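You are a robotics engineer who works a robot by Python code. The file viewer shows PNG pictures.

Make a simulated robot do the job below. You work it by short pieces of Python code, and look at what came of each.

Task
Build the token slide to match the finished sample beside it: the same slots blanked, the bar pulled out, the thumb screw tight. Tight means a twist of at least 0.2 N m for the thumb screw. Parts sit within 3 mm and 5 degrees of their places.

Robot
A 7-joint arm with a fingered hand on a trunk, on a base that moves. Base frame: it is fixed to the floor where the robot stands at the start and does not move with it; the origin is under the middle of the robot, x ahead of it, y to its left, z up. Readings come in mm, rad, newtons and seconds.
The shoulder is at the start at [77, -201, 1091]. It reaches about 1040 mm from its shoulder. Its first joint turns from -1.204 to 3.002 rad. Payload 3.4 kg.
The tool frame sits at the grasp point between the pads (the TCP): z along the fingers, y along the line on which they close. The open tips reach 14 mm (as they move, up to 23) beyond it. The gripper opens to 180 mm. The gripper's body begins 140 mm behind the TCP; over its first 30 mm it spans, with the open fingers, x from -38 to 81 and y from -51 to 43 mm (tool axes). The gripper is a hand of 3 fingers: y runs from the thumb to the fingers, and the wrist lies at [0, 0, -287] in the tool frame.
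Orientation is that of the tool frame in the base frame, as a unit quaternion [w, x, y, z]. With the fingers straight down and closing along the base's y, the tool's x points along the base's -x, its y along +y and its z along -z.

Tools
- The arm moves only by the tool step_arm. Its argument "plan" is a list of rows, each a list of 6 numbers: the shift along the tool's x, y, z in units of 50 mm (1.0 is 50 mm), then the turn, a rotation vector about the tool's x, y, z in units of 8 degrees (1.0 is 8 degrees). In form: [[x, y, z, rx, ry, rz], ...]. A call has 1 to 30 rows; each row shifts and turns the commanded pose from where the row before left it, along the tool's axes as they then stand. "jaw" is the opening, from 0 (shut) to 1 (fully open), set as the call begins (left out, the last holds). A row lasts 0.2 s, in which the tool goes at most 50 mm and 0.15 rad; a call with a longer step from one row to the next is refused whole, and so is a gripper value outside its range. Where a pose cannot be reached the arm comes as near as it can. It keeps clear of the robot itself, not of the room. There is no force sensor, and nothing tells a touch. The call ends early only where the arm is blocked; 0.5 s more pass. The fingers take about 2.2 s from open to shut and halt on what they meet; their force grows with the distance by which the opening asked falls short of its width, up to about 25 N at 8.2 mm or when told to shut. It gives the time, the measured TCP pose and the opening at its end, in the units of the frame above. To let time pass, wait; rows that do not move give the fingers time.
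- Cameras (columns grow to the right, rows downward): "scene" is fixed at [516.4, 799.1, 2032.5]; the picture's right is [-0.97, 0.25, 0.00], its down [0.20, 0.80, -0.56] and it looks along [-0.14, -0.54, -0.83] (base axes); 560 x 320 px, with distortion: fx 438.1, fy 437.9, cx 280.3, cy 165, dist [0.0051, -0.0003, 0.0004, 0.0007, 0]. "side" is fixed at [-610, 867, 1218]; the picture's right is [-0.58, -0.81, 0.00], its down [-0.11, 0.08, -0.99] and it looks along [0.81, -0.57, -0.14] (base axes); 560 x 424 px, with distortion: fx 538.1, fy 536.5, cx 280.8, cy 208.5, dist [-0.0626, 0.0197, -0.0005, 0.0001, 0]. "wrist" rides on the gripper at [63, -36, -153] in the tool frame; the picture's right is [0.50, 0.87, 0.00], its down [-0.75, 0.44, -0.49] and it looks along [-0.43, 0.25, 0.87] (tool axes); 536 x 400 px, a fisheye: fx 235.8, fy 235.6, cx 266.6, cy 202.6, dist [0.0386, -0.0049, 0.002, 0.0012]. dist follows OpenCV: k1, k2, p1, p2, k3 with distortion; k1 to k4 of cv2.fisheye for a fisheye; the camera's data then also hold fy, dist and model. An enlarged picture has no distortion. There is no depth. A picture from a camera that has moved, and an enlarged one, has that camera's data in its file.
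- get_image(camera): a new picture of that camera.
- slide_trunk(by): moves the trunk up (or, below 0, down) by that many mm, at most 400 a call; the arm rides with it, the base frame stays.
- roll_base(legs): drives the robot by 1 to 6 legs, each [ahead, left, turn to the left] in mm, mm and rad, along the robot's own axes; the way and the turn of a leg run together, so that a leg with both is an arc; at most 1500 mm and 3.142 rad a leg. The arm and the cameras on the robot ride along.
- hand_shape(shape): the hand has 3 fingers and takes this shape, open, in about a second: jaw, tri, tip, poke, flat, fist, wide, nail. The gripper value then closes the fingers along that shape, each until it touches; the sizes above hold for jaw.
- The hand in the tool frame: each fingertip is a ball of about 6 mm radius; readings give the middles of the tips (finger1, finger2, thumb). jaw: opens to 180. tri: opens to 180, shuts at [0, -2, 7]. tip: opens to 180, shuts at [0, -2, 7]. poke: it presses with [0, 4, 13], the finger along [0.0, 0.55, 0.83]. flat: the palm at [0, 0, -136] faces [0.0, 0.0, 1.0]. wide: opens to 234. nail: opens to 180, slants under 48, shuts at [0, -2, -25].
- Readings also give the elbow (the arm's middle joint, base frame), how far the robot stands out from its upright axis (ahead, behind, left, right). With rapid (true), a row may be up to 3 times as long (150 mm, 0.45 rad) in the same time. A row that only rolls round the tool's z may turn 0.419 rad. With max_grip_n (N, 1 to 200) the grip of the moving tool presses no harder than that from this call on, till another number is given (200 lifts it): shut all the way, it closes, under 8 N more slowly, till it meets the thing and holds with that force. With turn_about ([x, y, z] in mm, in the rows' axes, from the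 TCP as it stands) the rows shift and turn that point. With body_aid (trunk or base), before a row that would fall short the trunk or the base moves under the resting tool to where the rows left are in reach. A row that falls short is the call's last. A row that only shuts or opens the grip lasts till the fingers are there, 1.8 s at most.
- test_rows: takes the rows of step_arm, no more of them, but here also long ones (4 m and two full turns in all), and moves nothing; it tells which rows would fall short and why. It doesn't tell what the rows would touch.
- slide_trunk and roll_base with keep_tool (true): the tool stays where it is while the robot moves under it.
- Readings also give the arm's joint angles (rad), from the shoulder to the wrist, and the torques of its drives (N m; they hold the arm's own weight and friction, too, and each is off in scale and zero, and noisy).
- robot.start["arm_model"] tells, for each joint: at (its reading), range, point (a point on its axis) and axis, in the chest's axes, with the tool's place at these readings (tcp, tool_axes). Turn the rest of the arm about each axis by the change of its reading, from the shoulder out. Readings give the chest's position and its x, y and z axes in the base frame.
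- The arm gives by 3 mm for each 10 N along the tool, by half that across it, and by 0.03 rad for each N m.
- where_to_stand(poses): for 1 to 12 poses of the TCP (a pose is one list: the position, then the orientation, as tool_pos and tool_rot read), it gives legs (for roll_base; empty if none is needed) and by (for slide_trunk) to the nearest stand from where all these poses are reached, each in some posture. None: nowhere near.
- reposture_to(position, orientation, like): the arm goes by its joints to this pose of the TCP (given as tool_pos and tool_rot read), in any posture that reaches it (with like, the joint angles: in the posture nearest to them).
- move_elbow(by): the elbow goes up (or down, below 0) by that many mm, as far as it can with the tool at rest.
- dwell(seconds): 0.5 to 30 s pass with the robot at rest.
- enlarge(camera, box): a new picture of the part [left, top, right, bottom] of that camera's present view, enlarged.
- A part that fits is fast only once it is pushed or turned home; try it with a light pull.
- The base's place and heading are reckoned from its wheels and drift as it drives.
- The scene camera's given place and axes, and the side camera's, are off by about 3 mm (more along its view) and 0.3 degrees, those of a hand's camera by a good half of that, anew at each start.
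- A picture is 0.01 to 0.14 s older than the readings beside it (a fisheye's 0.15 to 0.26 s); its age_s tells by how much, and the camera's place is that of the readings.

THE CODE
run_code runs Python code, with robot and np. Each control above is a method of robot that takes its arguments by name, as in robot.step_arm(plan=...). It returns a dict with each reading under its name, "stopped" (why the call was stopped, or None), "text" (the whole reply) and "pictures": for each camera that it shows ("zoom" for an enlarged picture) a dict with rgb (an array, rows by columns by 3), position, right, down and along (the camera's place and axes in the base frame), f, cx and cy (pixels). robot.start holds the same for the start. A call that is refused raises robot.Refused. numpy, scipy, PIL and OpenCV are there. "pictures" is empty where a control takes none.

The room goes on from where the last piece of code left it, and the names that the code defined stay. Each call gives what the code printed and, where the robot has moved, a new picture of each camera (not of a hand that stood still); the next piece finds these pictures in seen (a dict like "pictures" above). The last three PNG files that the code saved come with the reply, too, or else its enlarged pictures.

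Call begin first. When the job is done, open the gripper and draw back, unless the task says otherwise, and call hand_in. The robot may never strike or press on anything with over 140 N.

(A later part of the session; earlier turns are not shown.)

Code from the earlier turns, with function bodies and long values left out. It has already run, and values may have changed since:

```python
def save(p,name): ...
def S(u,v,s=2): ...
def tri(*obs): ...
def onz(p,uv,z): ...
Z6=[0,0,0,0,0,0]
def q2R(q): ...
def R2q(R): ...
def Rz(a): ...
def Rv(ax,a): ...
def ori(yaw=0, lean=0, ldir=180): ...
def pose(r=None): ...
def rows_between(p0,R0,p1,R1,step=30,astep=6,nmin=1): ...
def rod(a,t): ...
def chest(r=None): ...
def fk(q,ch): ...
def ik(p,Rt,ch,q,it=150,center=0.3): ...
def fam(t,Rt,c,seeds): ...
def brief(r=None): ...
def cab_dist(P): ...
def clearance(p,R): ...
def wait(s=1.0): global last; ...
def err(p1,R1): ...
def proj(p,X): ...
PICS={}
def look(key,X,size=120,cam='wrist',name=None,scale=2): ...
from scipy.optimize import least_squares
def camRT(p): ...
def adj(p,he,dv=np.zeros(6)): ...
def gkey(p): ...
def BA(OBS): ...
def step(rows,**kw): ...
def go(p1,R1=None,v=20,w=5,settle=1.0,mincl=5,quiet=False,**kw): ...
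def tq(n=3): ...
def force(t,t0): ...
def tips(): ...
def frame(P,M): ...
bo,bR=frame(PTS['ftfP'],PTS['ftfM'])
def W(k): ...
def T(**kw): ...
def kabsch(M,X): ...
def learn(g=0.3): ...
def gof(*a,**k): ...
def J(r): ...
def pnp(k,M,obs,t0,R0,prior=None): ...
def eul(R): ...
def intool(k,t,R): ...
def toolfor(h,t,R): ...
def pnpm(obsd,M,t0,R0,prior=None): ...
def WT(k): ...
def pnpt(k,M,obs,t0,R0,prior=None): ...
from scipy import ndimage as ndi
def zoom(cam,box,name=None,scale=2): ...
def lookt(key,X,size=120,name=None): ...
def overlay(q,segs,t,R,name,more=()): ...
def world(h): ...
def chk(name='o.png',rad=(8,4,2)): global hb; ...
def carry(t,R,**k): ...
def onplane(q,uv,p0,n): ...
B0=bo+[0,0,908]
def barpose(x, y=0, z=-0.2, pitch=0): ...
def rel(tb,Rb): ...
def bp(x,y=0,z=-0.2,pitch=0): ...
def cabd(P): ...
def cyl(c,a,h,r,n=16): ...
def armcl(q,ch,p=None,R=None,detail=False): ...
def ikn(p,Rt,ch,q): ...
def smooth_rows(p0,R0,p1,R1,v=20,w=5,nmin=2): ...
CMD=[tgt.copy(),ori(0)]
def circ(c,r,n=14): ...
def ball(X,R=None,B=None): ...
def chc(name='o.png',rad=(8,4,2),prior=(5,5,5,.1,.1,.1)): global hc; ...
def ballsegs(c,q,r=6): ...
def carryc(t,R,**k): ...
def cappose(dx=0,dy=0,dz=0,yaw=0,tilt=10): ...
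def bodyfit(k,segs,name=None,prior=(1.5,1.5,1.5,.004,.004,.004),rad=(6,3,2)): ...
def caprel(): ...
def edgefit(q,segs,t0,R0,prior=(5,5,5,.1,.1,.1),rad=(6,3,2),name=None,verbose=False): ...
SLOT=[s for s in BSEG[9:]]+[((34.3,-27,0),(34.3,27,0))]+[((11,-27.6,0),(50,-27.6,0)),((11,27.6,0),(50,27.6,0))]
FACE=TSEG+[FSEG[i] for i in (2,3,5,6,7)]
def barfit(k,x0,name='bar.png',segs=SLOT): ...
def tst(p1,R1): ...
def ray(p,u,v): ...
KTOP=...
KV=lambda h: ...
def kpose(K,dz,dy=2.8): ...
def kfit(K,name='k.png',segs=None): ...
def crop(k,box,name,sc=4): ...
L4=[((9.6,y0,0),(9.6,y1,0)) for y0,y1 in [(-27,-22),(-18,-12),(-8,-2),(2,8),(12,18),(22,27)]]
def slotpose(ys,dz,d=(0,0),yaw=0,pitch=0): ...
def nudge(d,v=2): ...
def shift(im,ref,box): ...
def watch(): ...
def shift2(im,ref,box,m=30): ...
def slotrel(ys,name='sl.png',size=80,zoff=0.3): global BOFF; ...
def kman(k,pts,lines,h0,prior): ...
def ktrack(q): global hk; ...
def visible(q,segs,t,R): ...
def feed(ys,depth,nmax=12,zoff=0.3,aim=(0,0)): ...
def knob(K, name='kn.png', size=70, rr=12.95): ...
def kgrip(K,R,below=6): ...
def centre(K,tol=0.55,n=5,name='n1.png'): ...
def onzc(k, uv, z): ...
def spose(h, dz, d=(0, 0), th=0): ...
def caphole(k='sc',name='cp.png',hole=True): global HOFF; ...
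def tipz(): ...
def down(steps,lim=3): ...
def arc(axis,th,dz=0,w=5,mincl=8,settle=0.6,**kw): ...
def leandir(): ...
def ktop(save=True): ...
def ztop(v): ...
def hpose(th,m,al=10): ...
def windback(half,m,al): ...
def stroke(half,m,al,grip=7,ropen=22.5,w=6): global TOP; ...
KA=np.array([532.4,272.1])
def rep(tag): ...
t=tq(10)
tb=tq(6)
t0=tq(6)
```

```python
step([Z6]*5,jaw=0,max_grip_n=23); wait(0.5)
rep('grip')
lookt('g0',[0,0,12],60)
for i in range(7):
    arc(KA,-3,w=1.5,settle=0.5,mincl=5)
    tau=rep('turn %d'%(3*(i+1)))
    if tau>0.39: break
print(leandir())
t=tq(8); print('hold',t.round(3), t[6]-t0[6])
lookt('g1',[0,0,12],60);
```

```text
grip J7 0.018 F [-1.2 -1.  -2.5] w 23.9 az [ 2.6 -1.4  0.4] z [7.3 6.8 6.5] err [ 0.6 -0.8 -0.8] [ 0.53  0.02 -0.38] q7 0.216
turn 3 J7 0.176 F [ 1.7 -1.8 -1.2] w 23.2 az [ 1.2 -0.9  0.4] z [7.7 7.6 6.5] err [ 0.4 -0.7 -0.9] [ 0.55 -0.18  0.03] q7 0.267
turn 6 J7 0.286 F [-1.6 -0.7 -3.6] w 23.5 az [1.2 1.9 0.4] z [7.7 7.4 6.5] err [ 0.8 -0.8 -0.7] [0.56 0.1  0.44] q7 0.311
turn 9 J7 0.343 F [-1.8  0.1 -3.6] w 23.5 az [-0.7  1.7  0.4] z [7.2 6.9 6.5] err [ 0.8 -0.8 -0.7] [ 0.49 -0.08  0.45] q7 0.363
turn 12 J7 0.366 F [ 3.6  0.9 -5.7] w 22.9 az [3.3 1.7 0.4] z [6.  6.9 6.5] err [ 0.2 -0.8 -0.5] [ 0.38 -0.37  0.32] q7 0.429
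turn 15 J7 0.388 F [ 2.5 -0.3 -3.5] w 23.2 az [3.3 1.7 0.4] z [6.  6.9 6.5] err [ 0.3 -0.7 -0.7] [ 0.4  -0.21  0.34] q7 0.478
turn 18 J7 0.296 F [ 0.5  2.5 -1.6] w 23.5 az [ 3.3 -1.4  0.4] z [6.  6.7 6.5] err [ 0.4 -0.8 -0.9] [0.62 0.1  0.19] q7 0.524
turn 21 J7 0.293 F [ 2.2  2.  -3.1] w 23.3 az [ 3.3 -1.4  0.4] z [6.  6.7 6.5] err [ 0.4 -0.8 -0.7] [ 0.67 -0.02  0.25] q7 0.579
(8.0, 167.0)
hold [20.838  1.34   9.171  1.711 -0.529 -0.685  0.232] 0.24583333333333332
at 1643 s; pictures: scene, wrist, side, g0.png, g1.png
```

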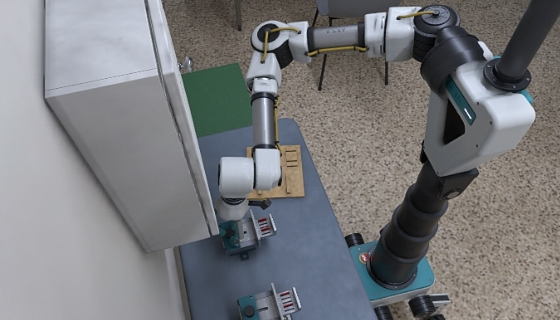

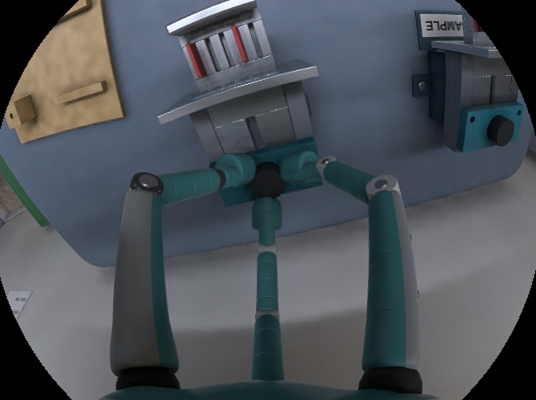

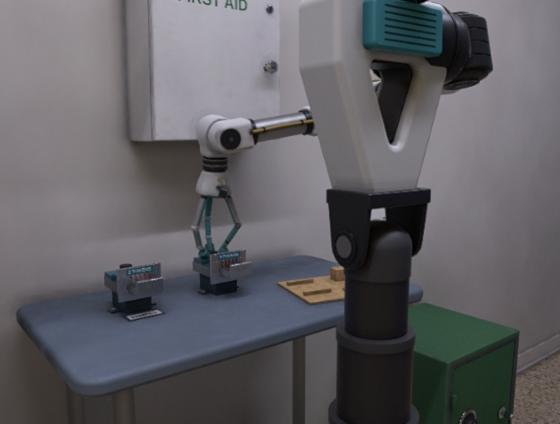

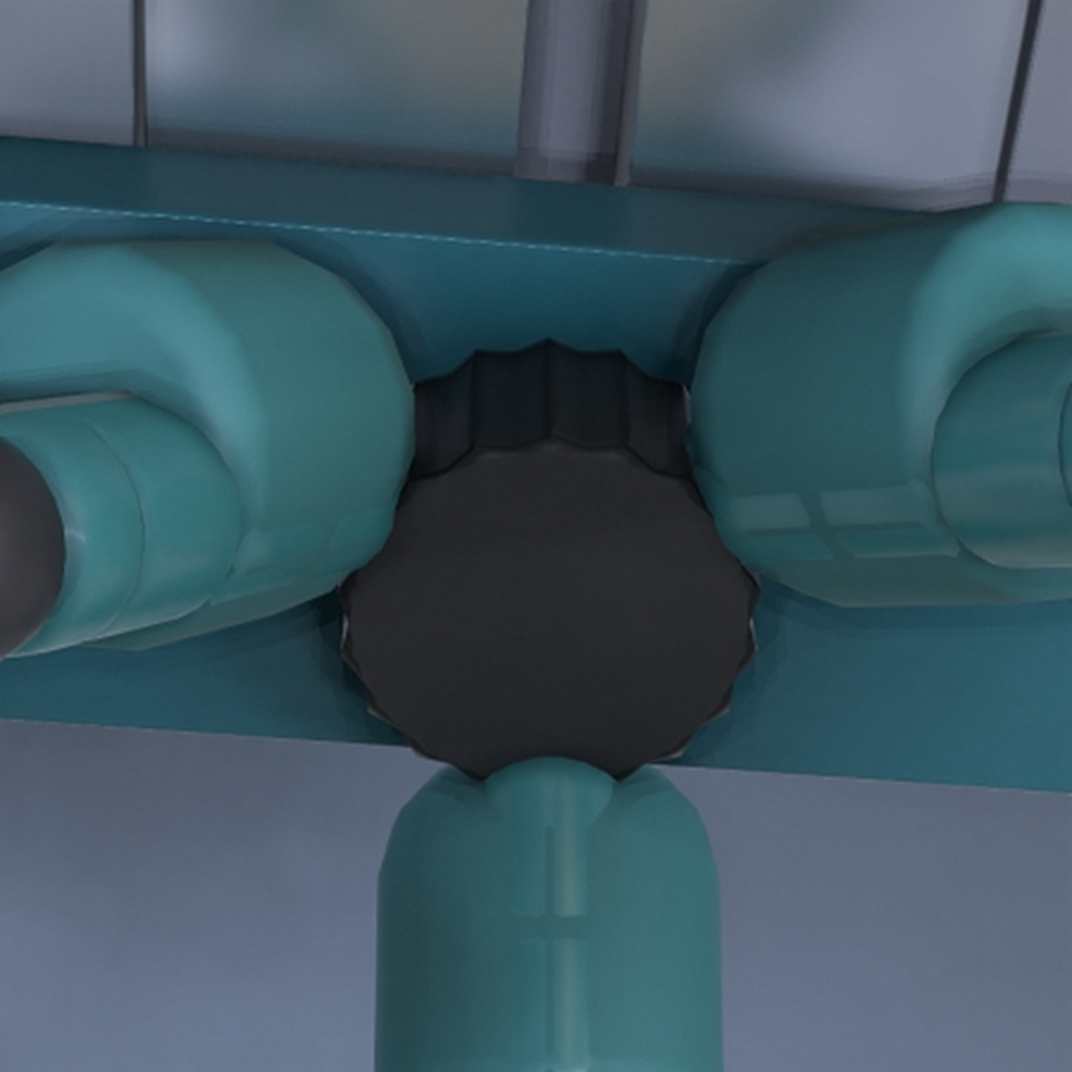

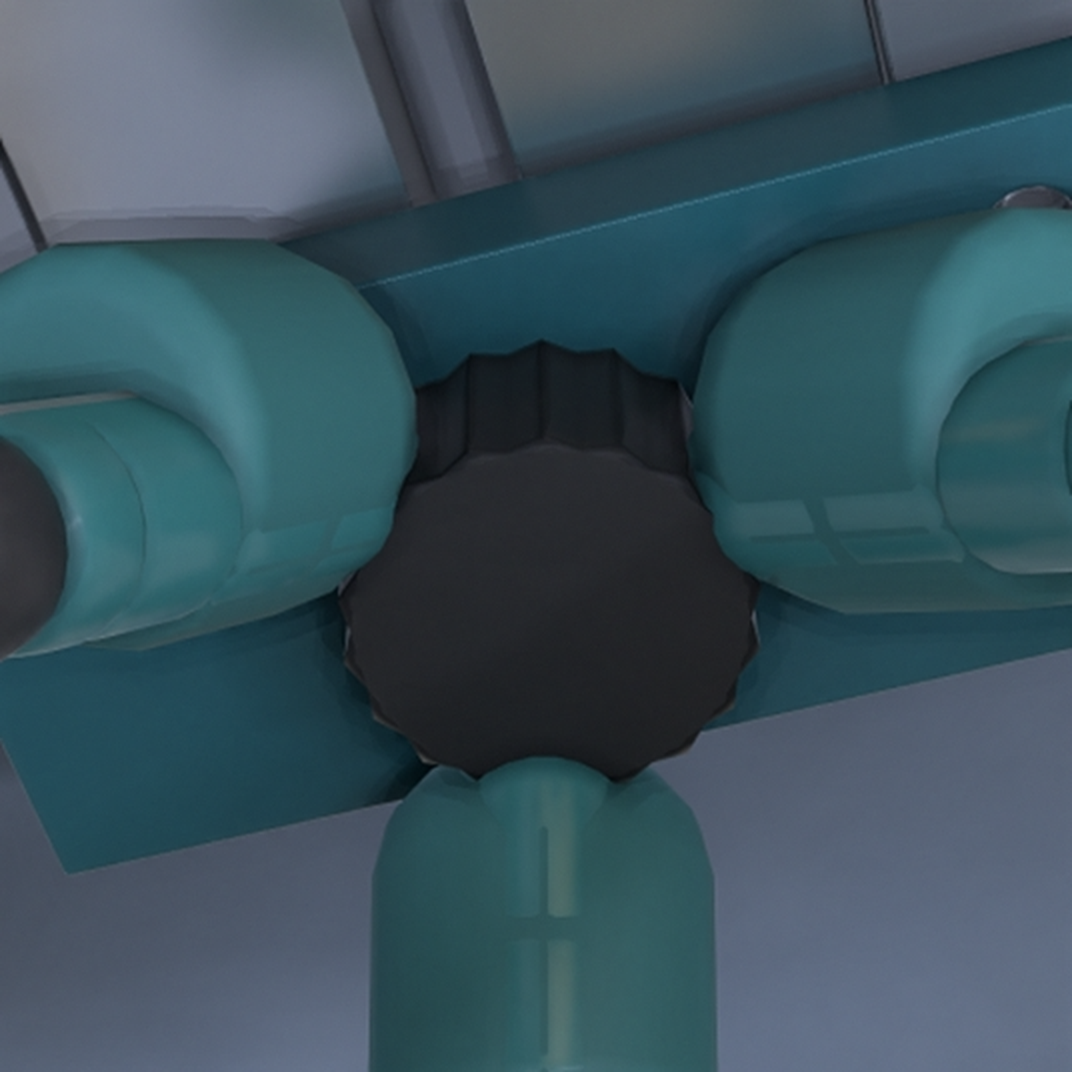

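```python
def ridge(key,plot=None,Kz=931.4):
    z=PICS[key]; q=WT(key); p,R=z['tool']
    R=CMDR.get(key,R)
    up=R.T@[0,0,1]; ex=R.T@[1,0,0]; ey=R.T@[0,1,0]
    Kt=R.T@(np.array([KA[0],KA[1],Kz])-p)
    g=ndi.gaussian_filter(q['rgb'].astype(float),(0.5,0.5,0))
    s=np.arange(-17,17,0.06); X,Y=np.meshgrid(s,-s)
    out=[]
    for dz in (0,-13):
        P=Kt+dz*up+X.reshape(-1,1)*ex+Y.reshape(-1,1)*ey; U=proj(q,P)
        im=np.stack([ndi.map_coordinates(g[...,k],[U[:,1],U[:,0]],order=1,mode='nearest') for k in range(3)],-1).reshape(len(s),len(s),3)
        out.append(im)
    return out
CMDR={}
from PIL import Image
a=ridge('g0'); b=ridge('g1')
def enh(im,lo=20,hi=65): return np.clip((im-lo)/(hi-lo)*255,0,255)
Image.fromarray(np.vstack([np.hstack([enh(a[0]),enh(b[0])]),np.hstack([enh(a[1],10,90),enh(b[1],10,90)])]).astype(np.uint8)).save('rg.png')
```

```text
at 1643 s; pictures: rg.png
```

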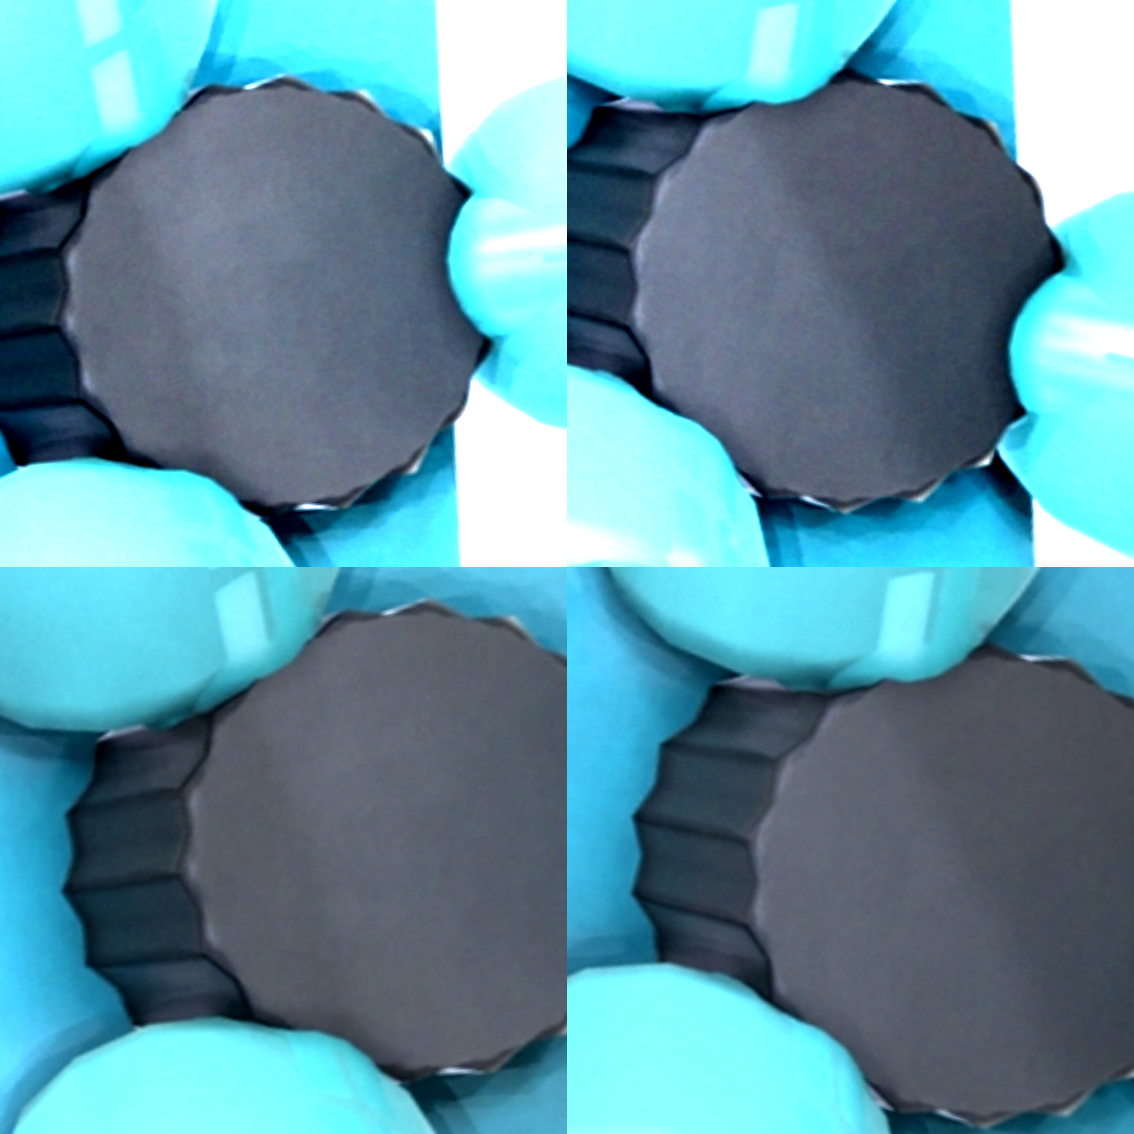

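```python
def phase(key):
    # ridge phase (deg, world, mod 20) from the side of the knob that faces the camera
    z=PICS[key]; q=WT(key); p,R=z['tool']
    up=R.T@[0,0,1]; ex=R.T@[1,0,0]; ey=R.T@[0,1,0]; Kt=R.T@(np.array([KA[0],KA[1],931.4])-p)
    g=ndi.gaussian_filter(q['rgb'].astype(float),(0.6,0.6,0))
    cam=np.array(q['position']); e1=Kt-cam; a0=np.arctan2(e1@ey,e1@ex)
    # centre from the outline of the top (far half and flanks)
    c=np.zeros(2); rr=12.95
    for it in range(2):
        pts=[]
        for a in a0+np.radians(np.r_[np.arange(-100,-28,2),np.arange(28,100,2)]):
            rs=np.arange(rr-3,rr+3,0.05); d_=np.array([np.cos(a),np.sin(a)]); xy=c+rs[:,None]*d_
            U=proj(q,Kt+xy[:,:1]*ex+xy[:,1:]*ey); pr=np.stack([ndi.map_coordinates(g[...,k],[U[:,1],U[:,0]],order=1,mode='nearest') for k in range(3)],-1)
            b=pr[:,1]+pr[:,2]; d=np.gradient(ndi.gaussian_filter1d(b,1.5)); i=d.argmax()
            if 0<i<len(rs)-1 and b[-1]-b[0]>12: pts.append(xy[i])
        pts=np.array(pts); c=least_squares(lambda x:np.linalg.norm(pts-x,axis=1)-rr,c,loss='soft_l1',f_scale=0.4).x
    A=a0+np.pi+np.radians(np.arange(-30,30,0.25)); out=[]
    for a in A:
        rs=np.arange(11,16,0.05); xy=c+rs[:,None]*np.array([np.cos(a),np.sin(a)])
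        U=proj(q,Kt-13*up+xy[:,:1]*ex+xy[:,1:]*ey); b=sum(ndi.map_coordinates(g[...,k],[U[:,1],U[:,0]],order=1,mode='nearest') for k in (1,2))
        out.append(rs[np.gradient(ndi.gaussian_filter1d(b,2)).argmax()])
    out=np.array(out); x=A-A.mean(); M=np.stack([x*0+1,x,x*x,np.cos(18*A),np.sin(18*A)],1); co=np.linalg.lstsq(M,out,rcond=None)[0]
    return round(float(np.degrees(np.arctan2(co[4],co[3]))/18%20),1),round(float(np.hypot(co[3],co[4])),2),c.round(1)
print(phase('g0'),phase('g1'))
for i in range(3):
    arc(KA,-3,w=1.5,settle=0.5,mincl=5)
    tau=rep('turn'); lookt('g2',[0,0,12],60,name='g2_%d.png'%i); print(phase('g2'))
```

```text
(6.8, 0.31, array([-0.1, -0.9])) (8.7, 0.32, array([-0.1, -0.5]))
turn J7 0.246 F [ 2.3  2.1 -4.8] w 23.0 az [ 2.1 -4.5 -2.8] z [5.9 6.3 6.3] err [ 0.4 -1.1 -0.5] [ 0.59 -0.22  0.01] q7 0.635
(7.4, 0.32, array([-0.1, -0.5]))
turn J7 0.311 F [ 3.   2.4 -3.6] w 23.4 az [ 1.7 -4.5 -2.8] z [6.4 6.3 6.3] err [ 0.5 -1.2 -0.7] [ 0.71 -0.14  0.29] q7 0.677
(5.4, 0.32, array([-0. , -0.4]))
turn J7 0.361 F [ 2.3  0.8 -3.3] w 23.2 az [-0.6 -4.5 -2.8] z [6.8 6.3 6.3] err [ 0.5 -1.2 -0.7] [ 0.6  -0.09  0.2 ] q7 0.731
(3.0, 0.31, array([-0.1, -0.5]))
at 1654 s; pictures: scene, wrist, side, g2_0.png, g2_1.png, g2_2.png
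```

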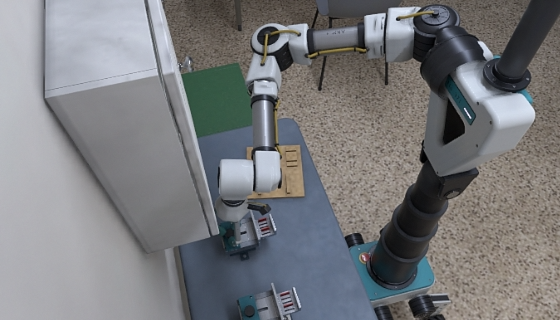

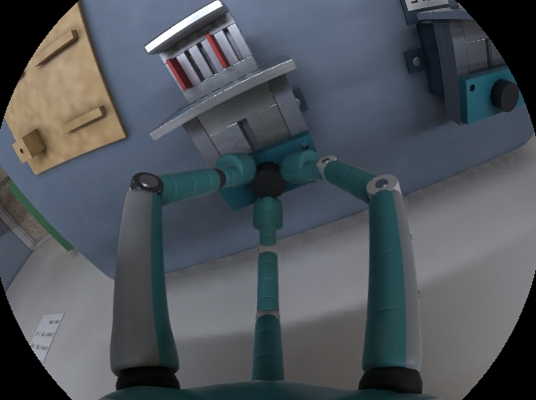

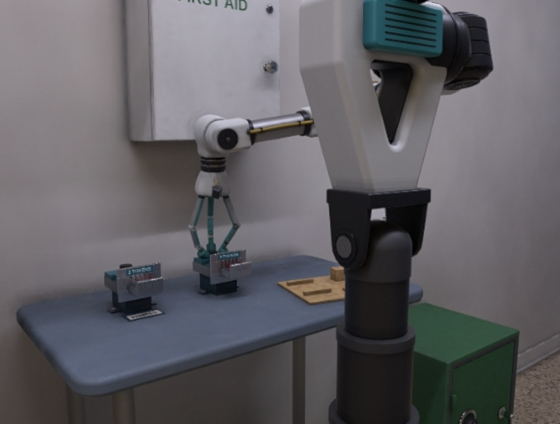

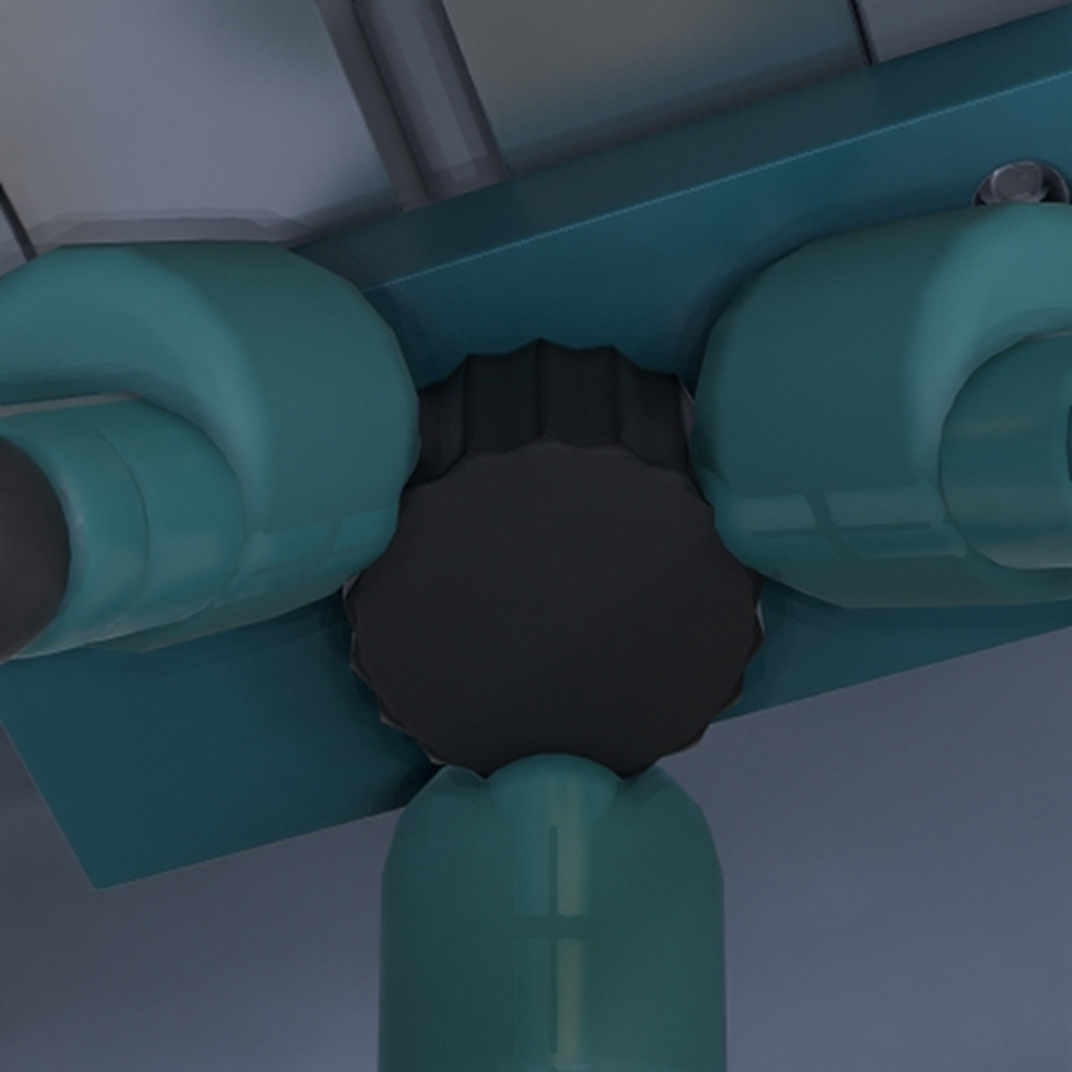

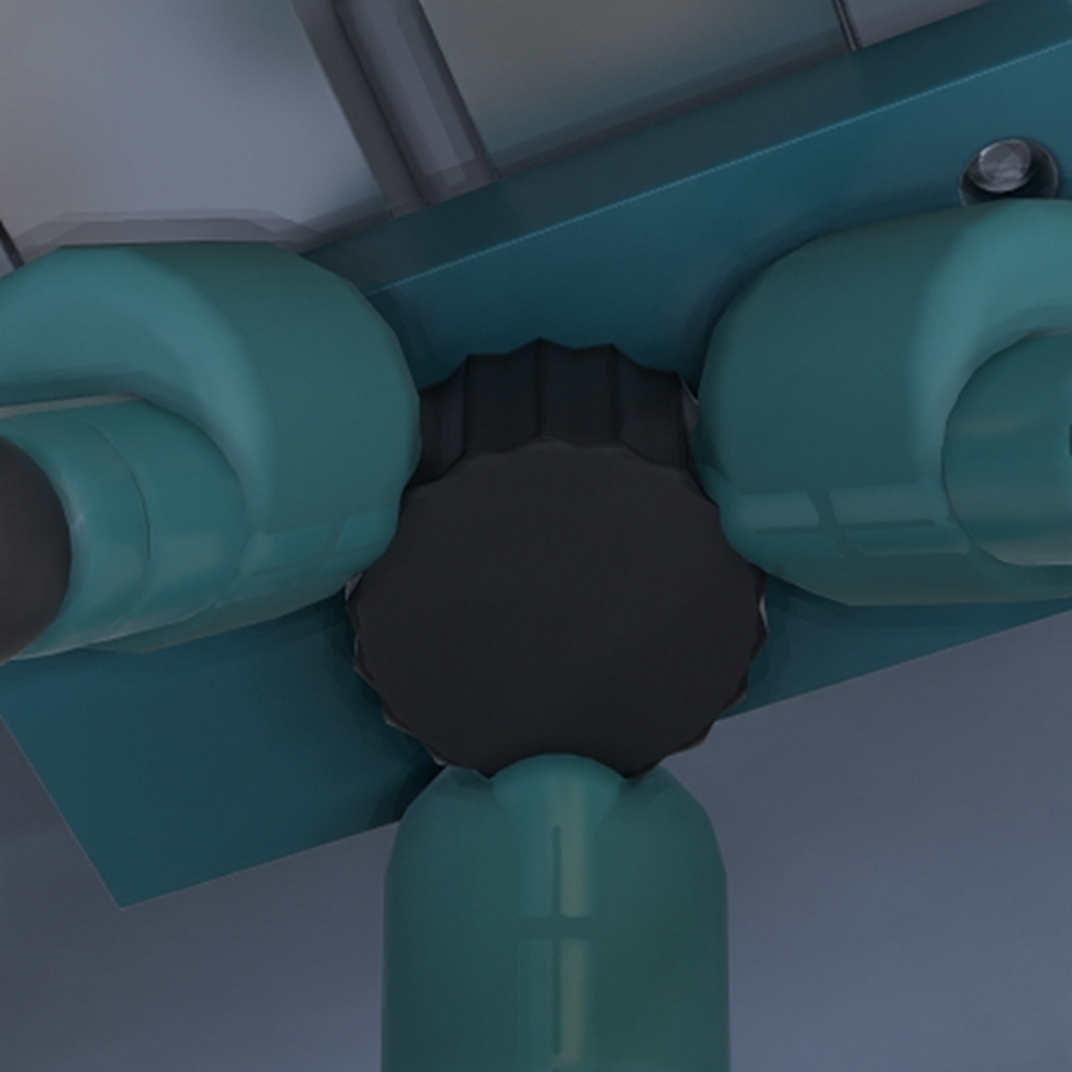

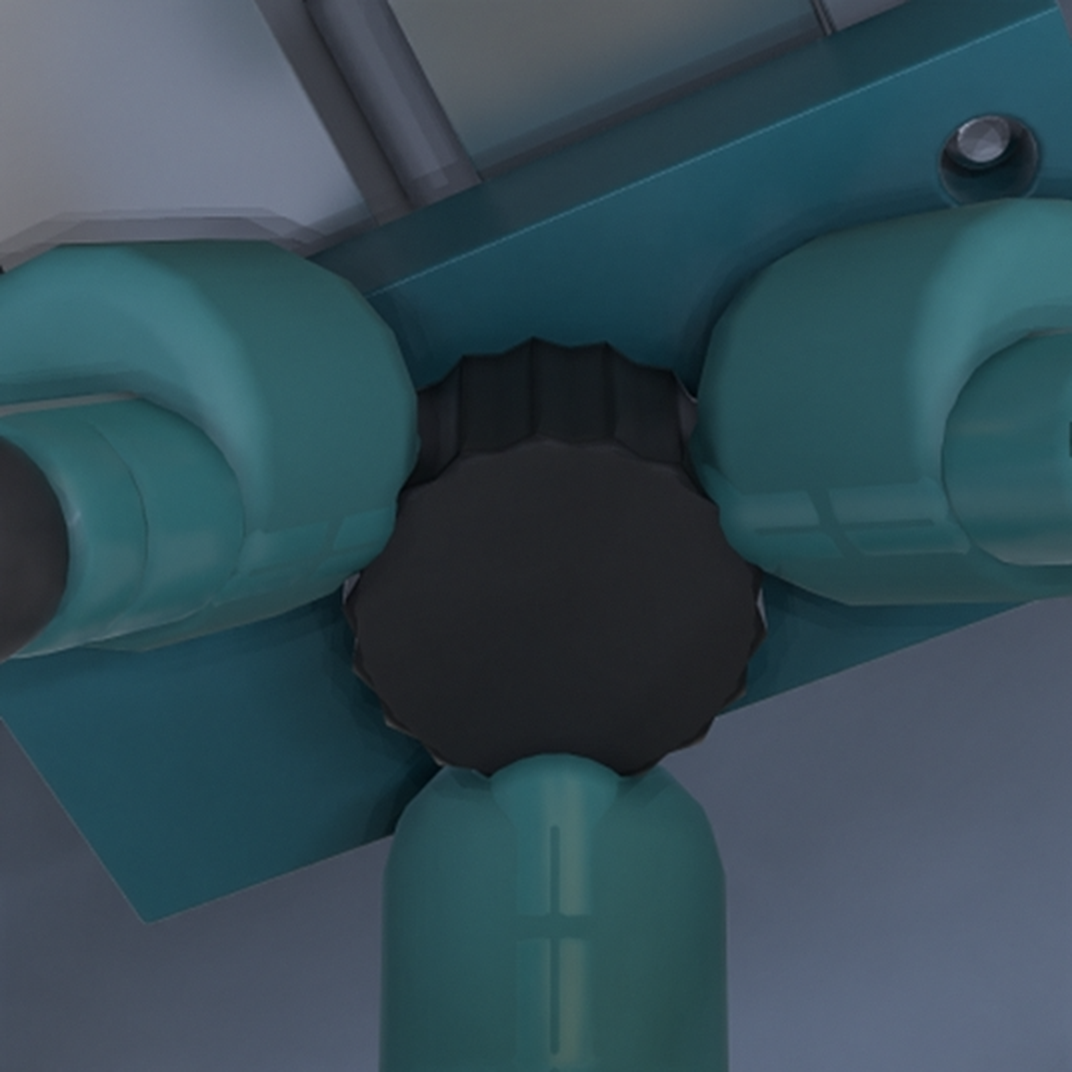

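```python
t=tq(6); print('hold',t.round(3), t[6]-t0[6])
step([Z6]*3,jaw=J(24)); wait(0.8)
tb=tq(6); print('free',tb.round(3),'err',*err(*CMD), 'hold-free',t[6]-tb[6])
lookt('g3',[0,0,12],60); print(phase('g3'))
v=ktop(); print('top',27.3-(v-440)/4.88)
learn(0.6)
go(*hpose(-22,24,8.5),v=2,w=2,mincl=4)
go(*hpose(-12,38,10),v=4,w=3,mincl=4)
go(*hpose(0,62,12),v=6,w=4,mincl=4)
v=ktop(); print('top',27.3-(v-440)/4.88)
```

```text
hold [20.913  0.478  9.57   2.028 -0.465 -0.337  0.352] 0.3650000000000001
free [19.292  0.932  8.067  1.562 -0.543 -0.285 -0.043] err [-0.5 -1.   0.2] [ 0.8  -0.32 -0.56] hold-free 0.3950000000000001
(3.3, 0.32, array([-0.8, -0.2]))
top 23.529508196721316
go [531.4 272.5 938.9] err [ 1.4 -1.9 -0.7] [ 0.18 -0.1   0.02] cl 11 q [ 1.36  0.44 -1.68  1.79  1.19 -1.44  0.74] elb [ 328.  -38. 1276.] w 36.1
go [531.2 272.4 952.9] err [-0.4 -1.9  0. ] [ 0.25  0.16 -0.24] cl 13 q [ 1.4   0.46 -1.7   1.84  1.18 -1.42  0.6 ] elb [ 325.  -46. 1292.] w 36.1
go [530.9 272.1 976.8] err [ 0.9 -0.6  0.6] [ 0.05 -0.26 -0.08] cl 22 q [ 1.44  0.5  -1.7   1.91  1.17 -1.4   0.42] elb [ 321.  -61. 1302.] w 36.1
top 23.365573770491807
at 1670 s; pictures: scene, wrist, side, g3.png, ss.png
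```

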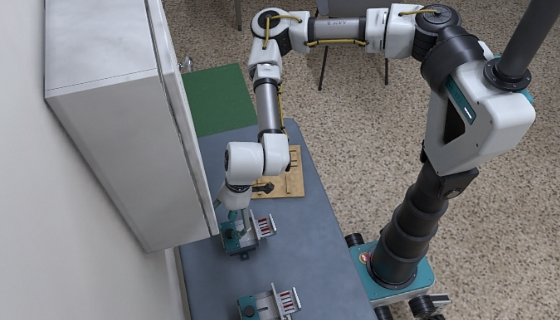

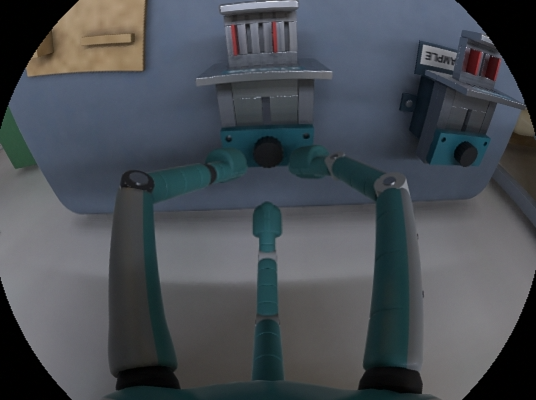

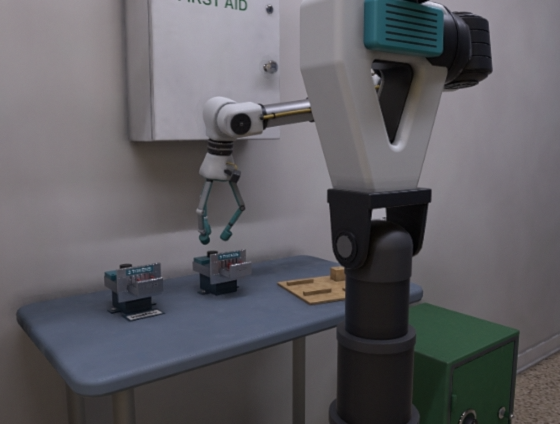

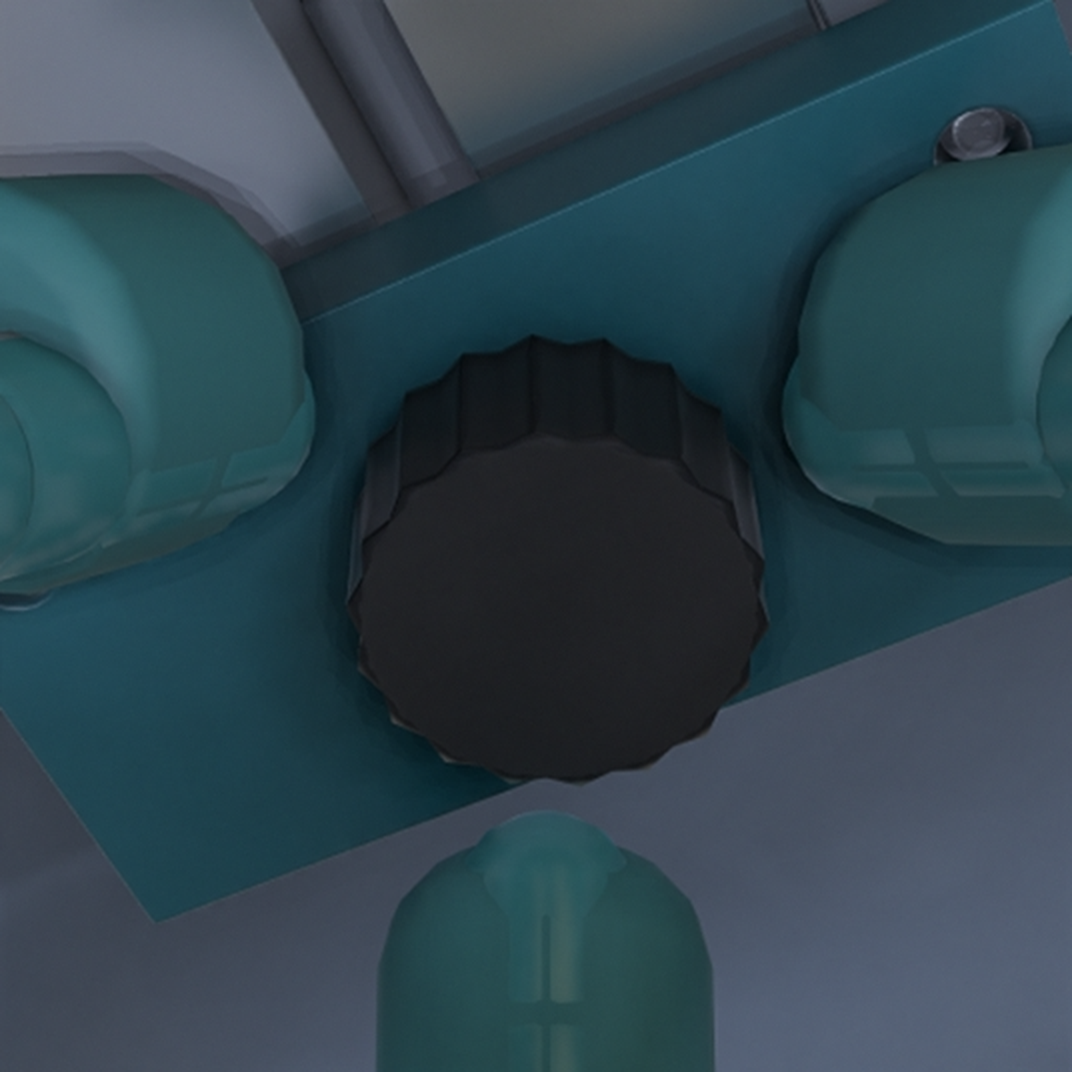

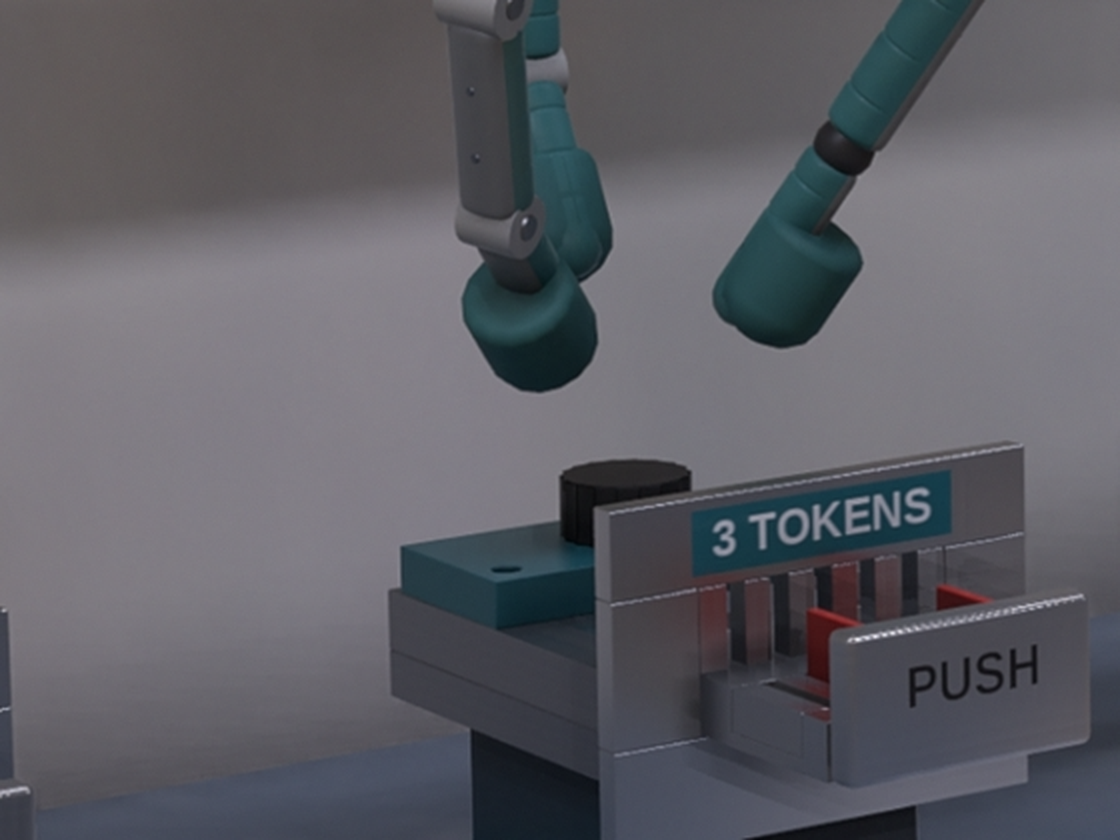

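```python
learn(0.5)
go(B0+bR@[20,0,72],ori(-27.1,8,182.9),v=10,w=3,quiet=False)
go(B0+bR@[-55,0,72],ori(-27.1,0,182.9),v=12,w=3,jaw=J(31))
gof(B0+bR@[-55,0,58],v=5)
lookt('b1',[-25,15,35],130);
```

```text
go [478.6 269.2 980. ] err [-0.3 -0.7  1.2] [ 0.43  0.12 -0.25] cl 27 q [ 1.44  0.55 -1.7   2.03  1.23 -1.43  0.43] elb [ 317.  -76. 1306.] w 36.1
go [403.7 265.4 980. ] err [-1.6  0.7  0. ] [ 0.36  0.03 -0.31] cl 60 q [ 1.42  0.58 -1.67  2.15  1.36 -1.49  0.5 ] elb [ 309.  -86. 1305.] w 49.2
go [403.7 265.4 966. ] err [ 0.1  0.7 -0.1] [ 0.36  0.03 -0.31] cl 105 q [ 1.4   0.57 -1.68  2.14  1.33 -1.48  0.49] elb [ 310.  -85. 1297.] w 49.2
at 1679 s; pictures: scene, wrist, side, b1.png
```

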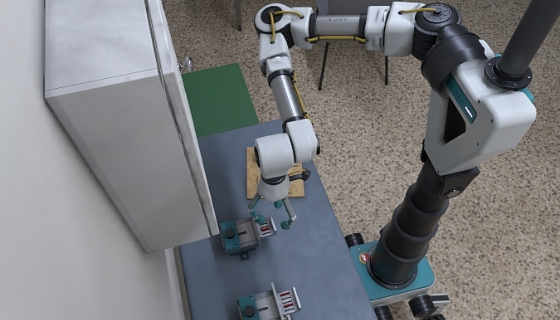

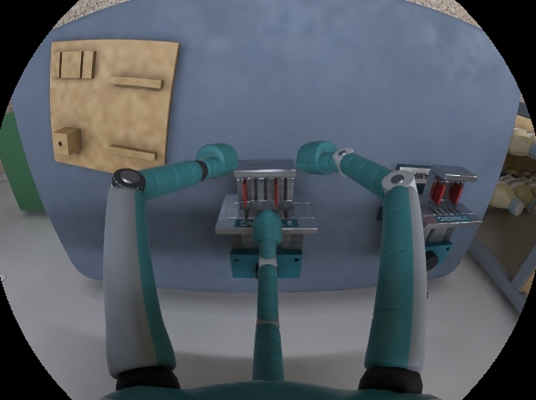

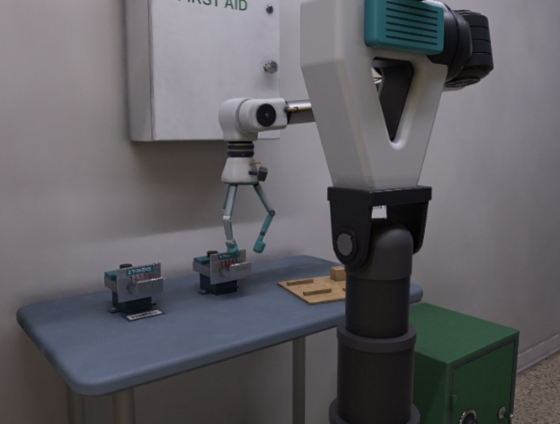

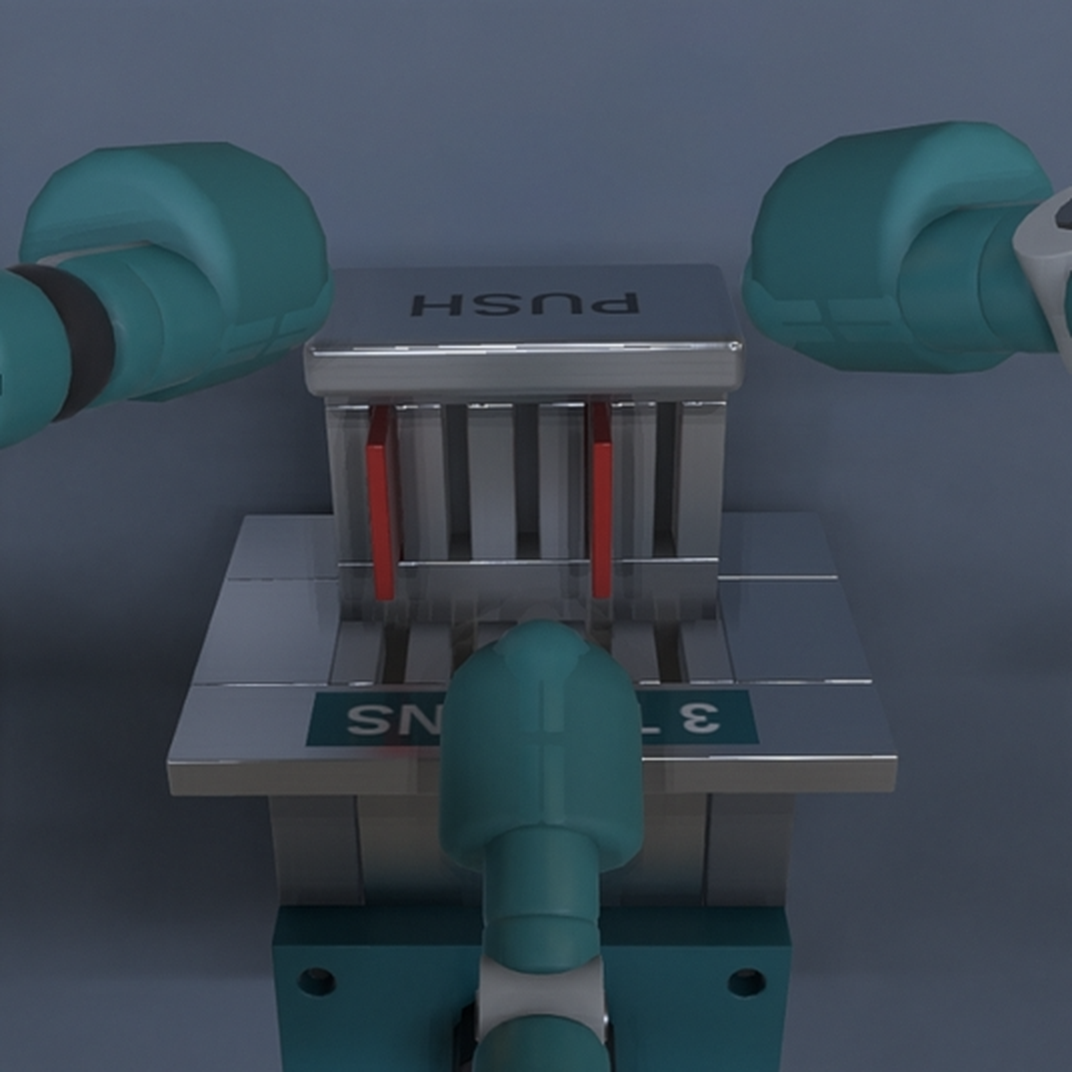

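```python
fb0=bodyfit('b1',FACE)
sg=visible(WT('b1'),SLOT+L4,fb0[0]+fb0[1]@[-44.1,0,-0.2],fb0[1])
fb,h=barfit('b1',-44.1,segs=sg,name='bar.png')
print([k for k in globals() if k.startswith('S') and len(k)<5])
print([k for k in PICS])
print(KTOP, KV(12) if callable(KV) else KV)
```

```text
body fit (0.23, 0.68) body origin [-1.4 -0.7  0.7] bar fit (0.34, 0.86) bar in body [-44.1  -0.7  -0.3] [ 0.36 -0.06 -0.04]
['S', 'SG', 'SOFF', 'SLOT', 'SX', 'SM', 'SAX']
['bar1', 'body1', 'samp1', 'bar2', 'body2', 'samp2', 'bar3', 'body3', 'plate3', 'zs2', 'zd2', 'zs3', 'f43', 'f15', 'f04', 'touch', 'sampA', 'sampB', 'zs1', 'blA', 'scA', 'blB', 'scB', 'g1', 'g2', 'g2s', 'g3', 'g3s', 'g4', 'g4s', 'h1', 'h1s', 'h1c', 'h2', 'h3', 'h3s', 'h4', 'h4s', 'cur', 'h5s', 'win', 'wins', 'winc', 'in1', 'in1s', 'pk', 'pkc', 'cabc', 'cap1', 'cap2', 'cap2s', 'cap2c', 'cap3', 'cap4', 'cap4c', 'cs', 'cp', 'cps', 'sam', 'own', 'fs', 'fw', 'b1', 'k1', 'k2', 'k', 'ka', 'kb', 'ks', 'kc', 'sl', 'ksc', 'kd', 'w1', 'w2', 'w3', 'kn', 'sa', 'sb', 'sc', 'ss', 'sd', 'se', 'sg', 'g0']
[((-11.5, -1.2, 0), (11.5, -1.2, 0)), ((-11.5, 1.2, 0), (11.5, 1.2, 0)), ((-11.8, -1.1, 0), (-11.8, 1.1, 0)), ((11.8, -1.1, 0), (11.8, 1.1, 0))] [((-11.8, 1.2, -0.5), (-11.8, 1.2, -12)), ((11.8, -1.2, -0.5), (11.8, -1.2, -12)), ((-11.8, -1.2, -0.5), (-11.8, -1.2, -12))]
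at 1679 s; pictures: bar.png
```

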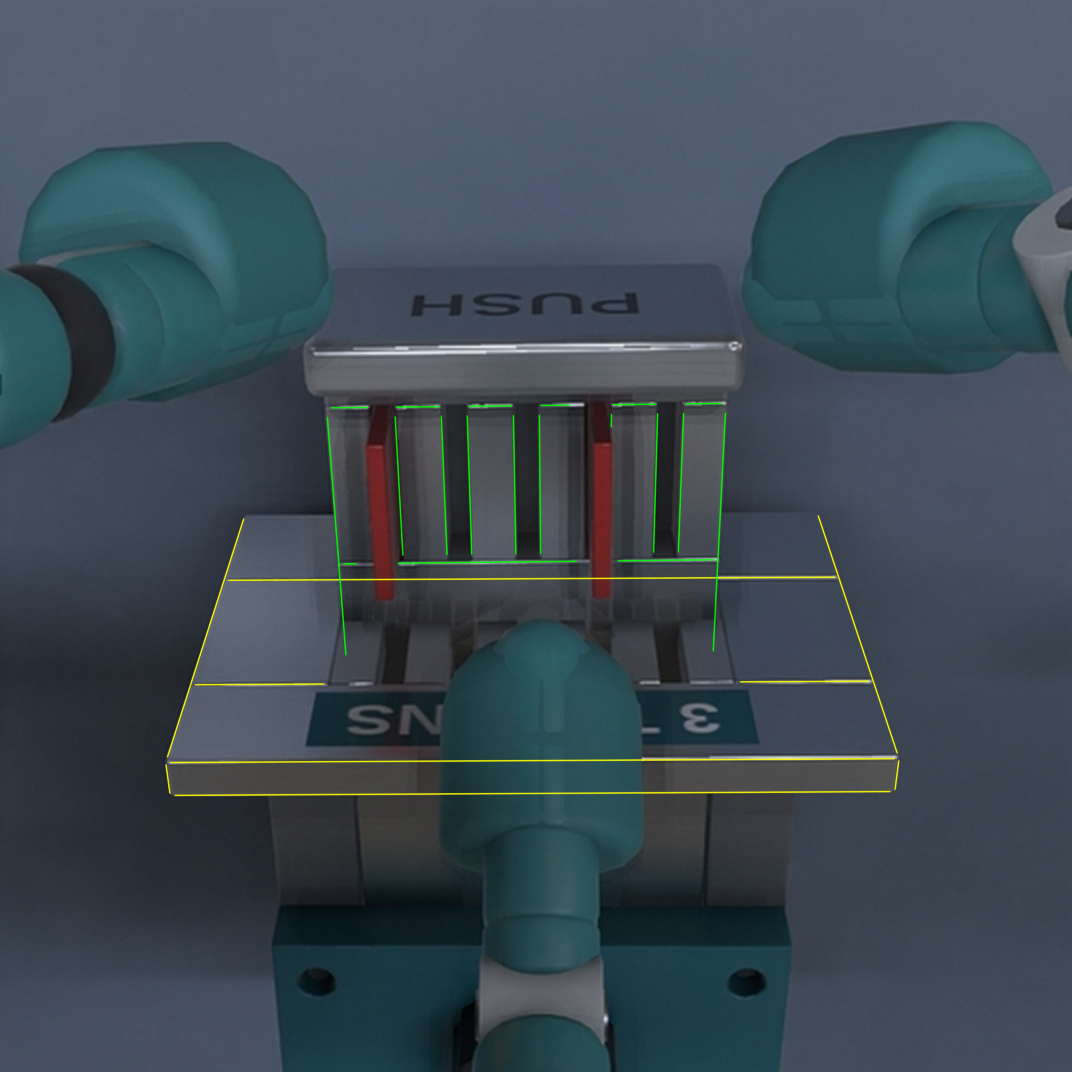

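```python
SB=B0+bR@[0,219.2,0]
go(B0+bR@[-60,0,90],v=10,quiet=True,settle=0)
go(SB+bR@[-60,0,90],v=25)
gof(SB+bR@[-55,0,58],v=8)
lookt('s1',[-25,15,35],130)
_B=B0.copy(); B0=SB
try:
    fbs0=bodyfit('s1',FACE)
    sgs=visible(WT('s1'),SLOT+L4,fbs0[0]+fbs0[1]@[-45.3,0,-0.2],fbs0[1])
    fbs,hs=barfit('s1',-45.3,segs=sgs,name='bars.png')
finally:
    B0=_B
```

```text
go [387.6 484.  998. ] err [-1.   0.7  1.7] [ 0.3   0.03 -0.25] cl 96 q [ 1.46  0.03 -1.64  1.79  1.44 -1.52  0.67] elb [ 354.  118. 1309.] w 49.2
go [392.6 484.3 966. ] err [-1.1  1.   1. ] [ 0.3   0.03 -0.25] cl 98 q [ 1.41  0.02 -1.68  1.75  1.39 -1.49  0.65] elb [ 356.  122. 1286.] w 49.2
body fit (0.3, 0.61) body origin [-1.2  0.6  0.8] bar fit (0.44, 0.88) bar in body [-44.8  -0.1  -0.3] [ 0.16 -0.1   0.06]
at 1688 s; pictures: scene, wrist, side, s1.png, bars.png
```

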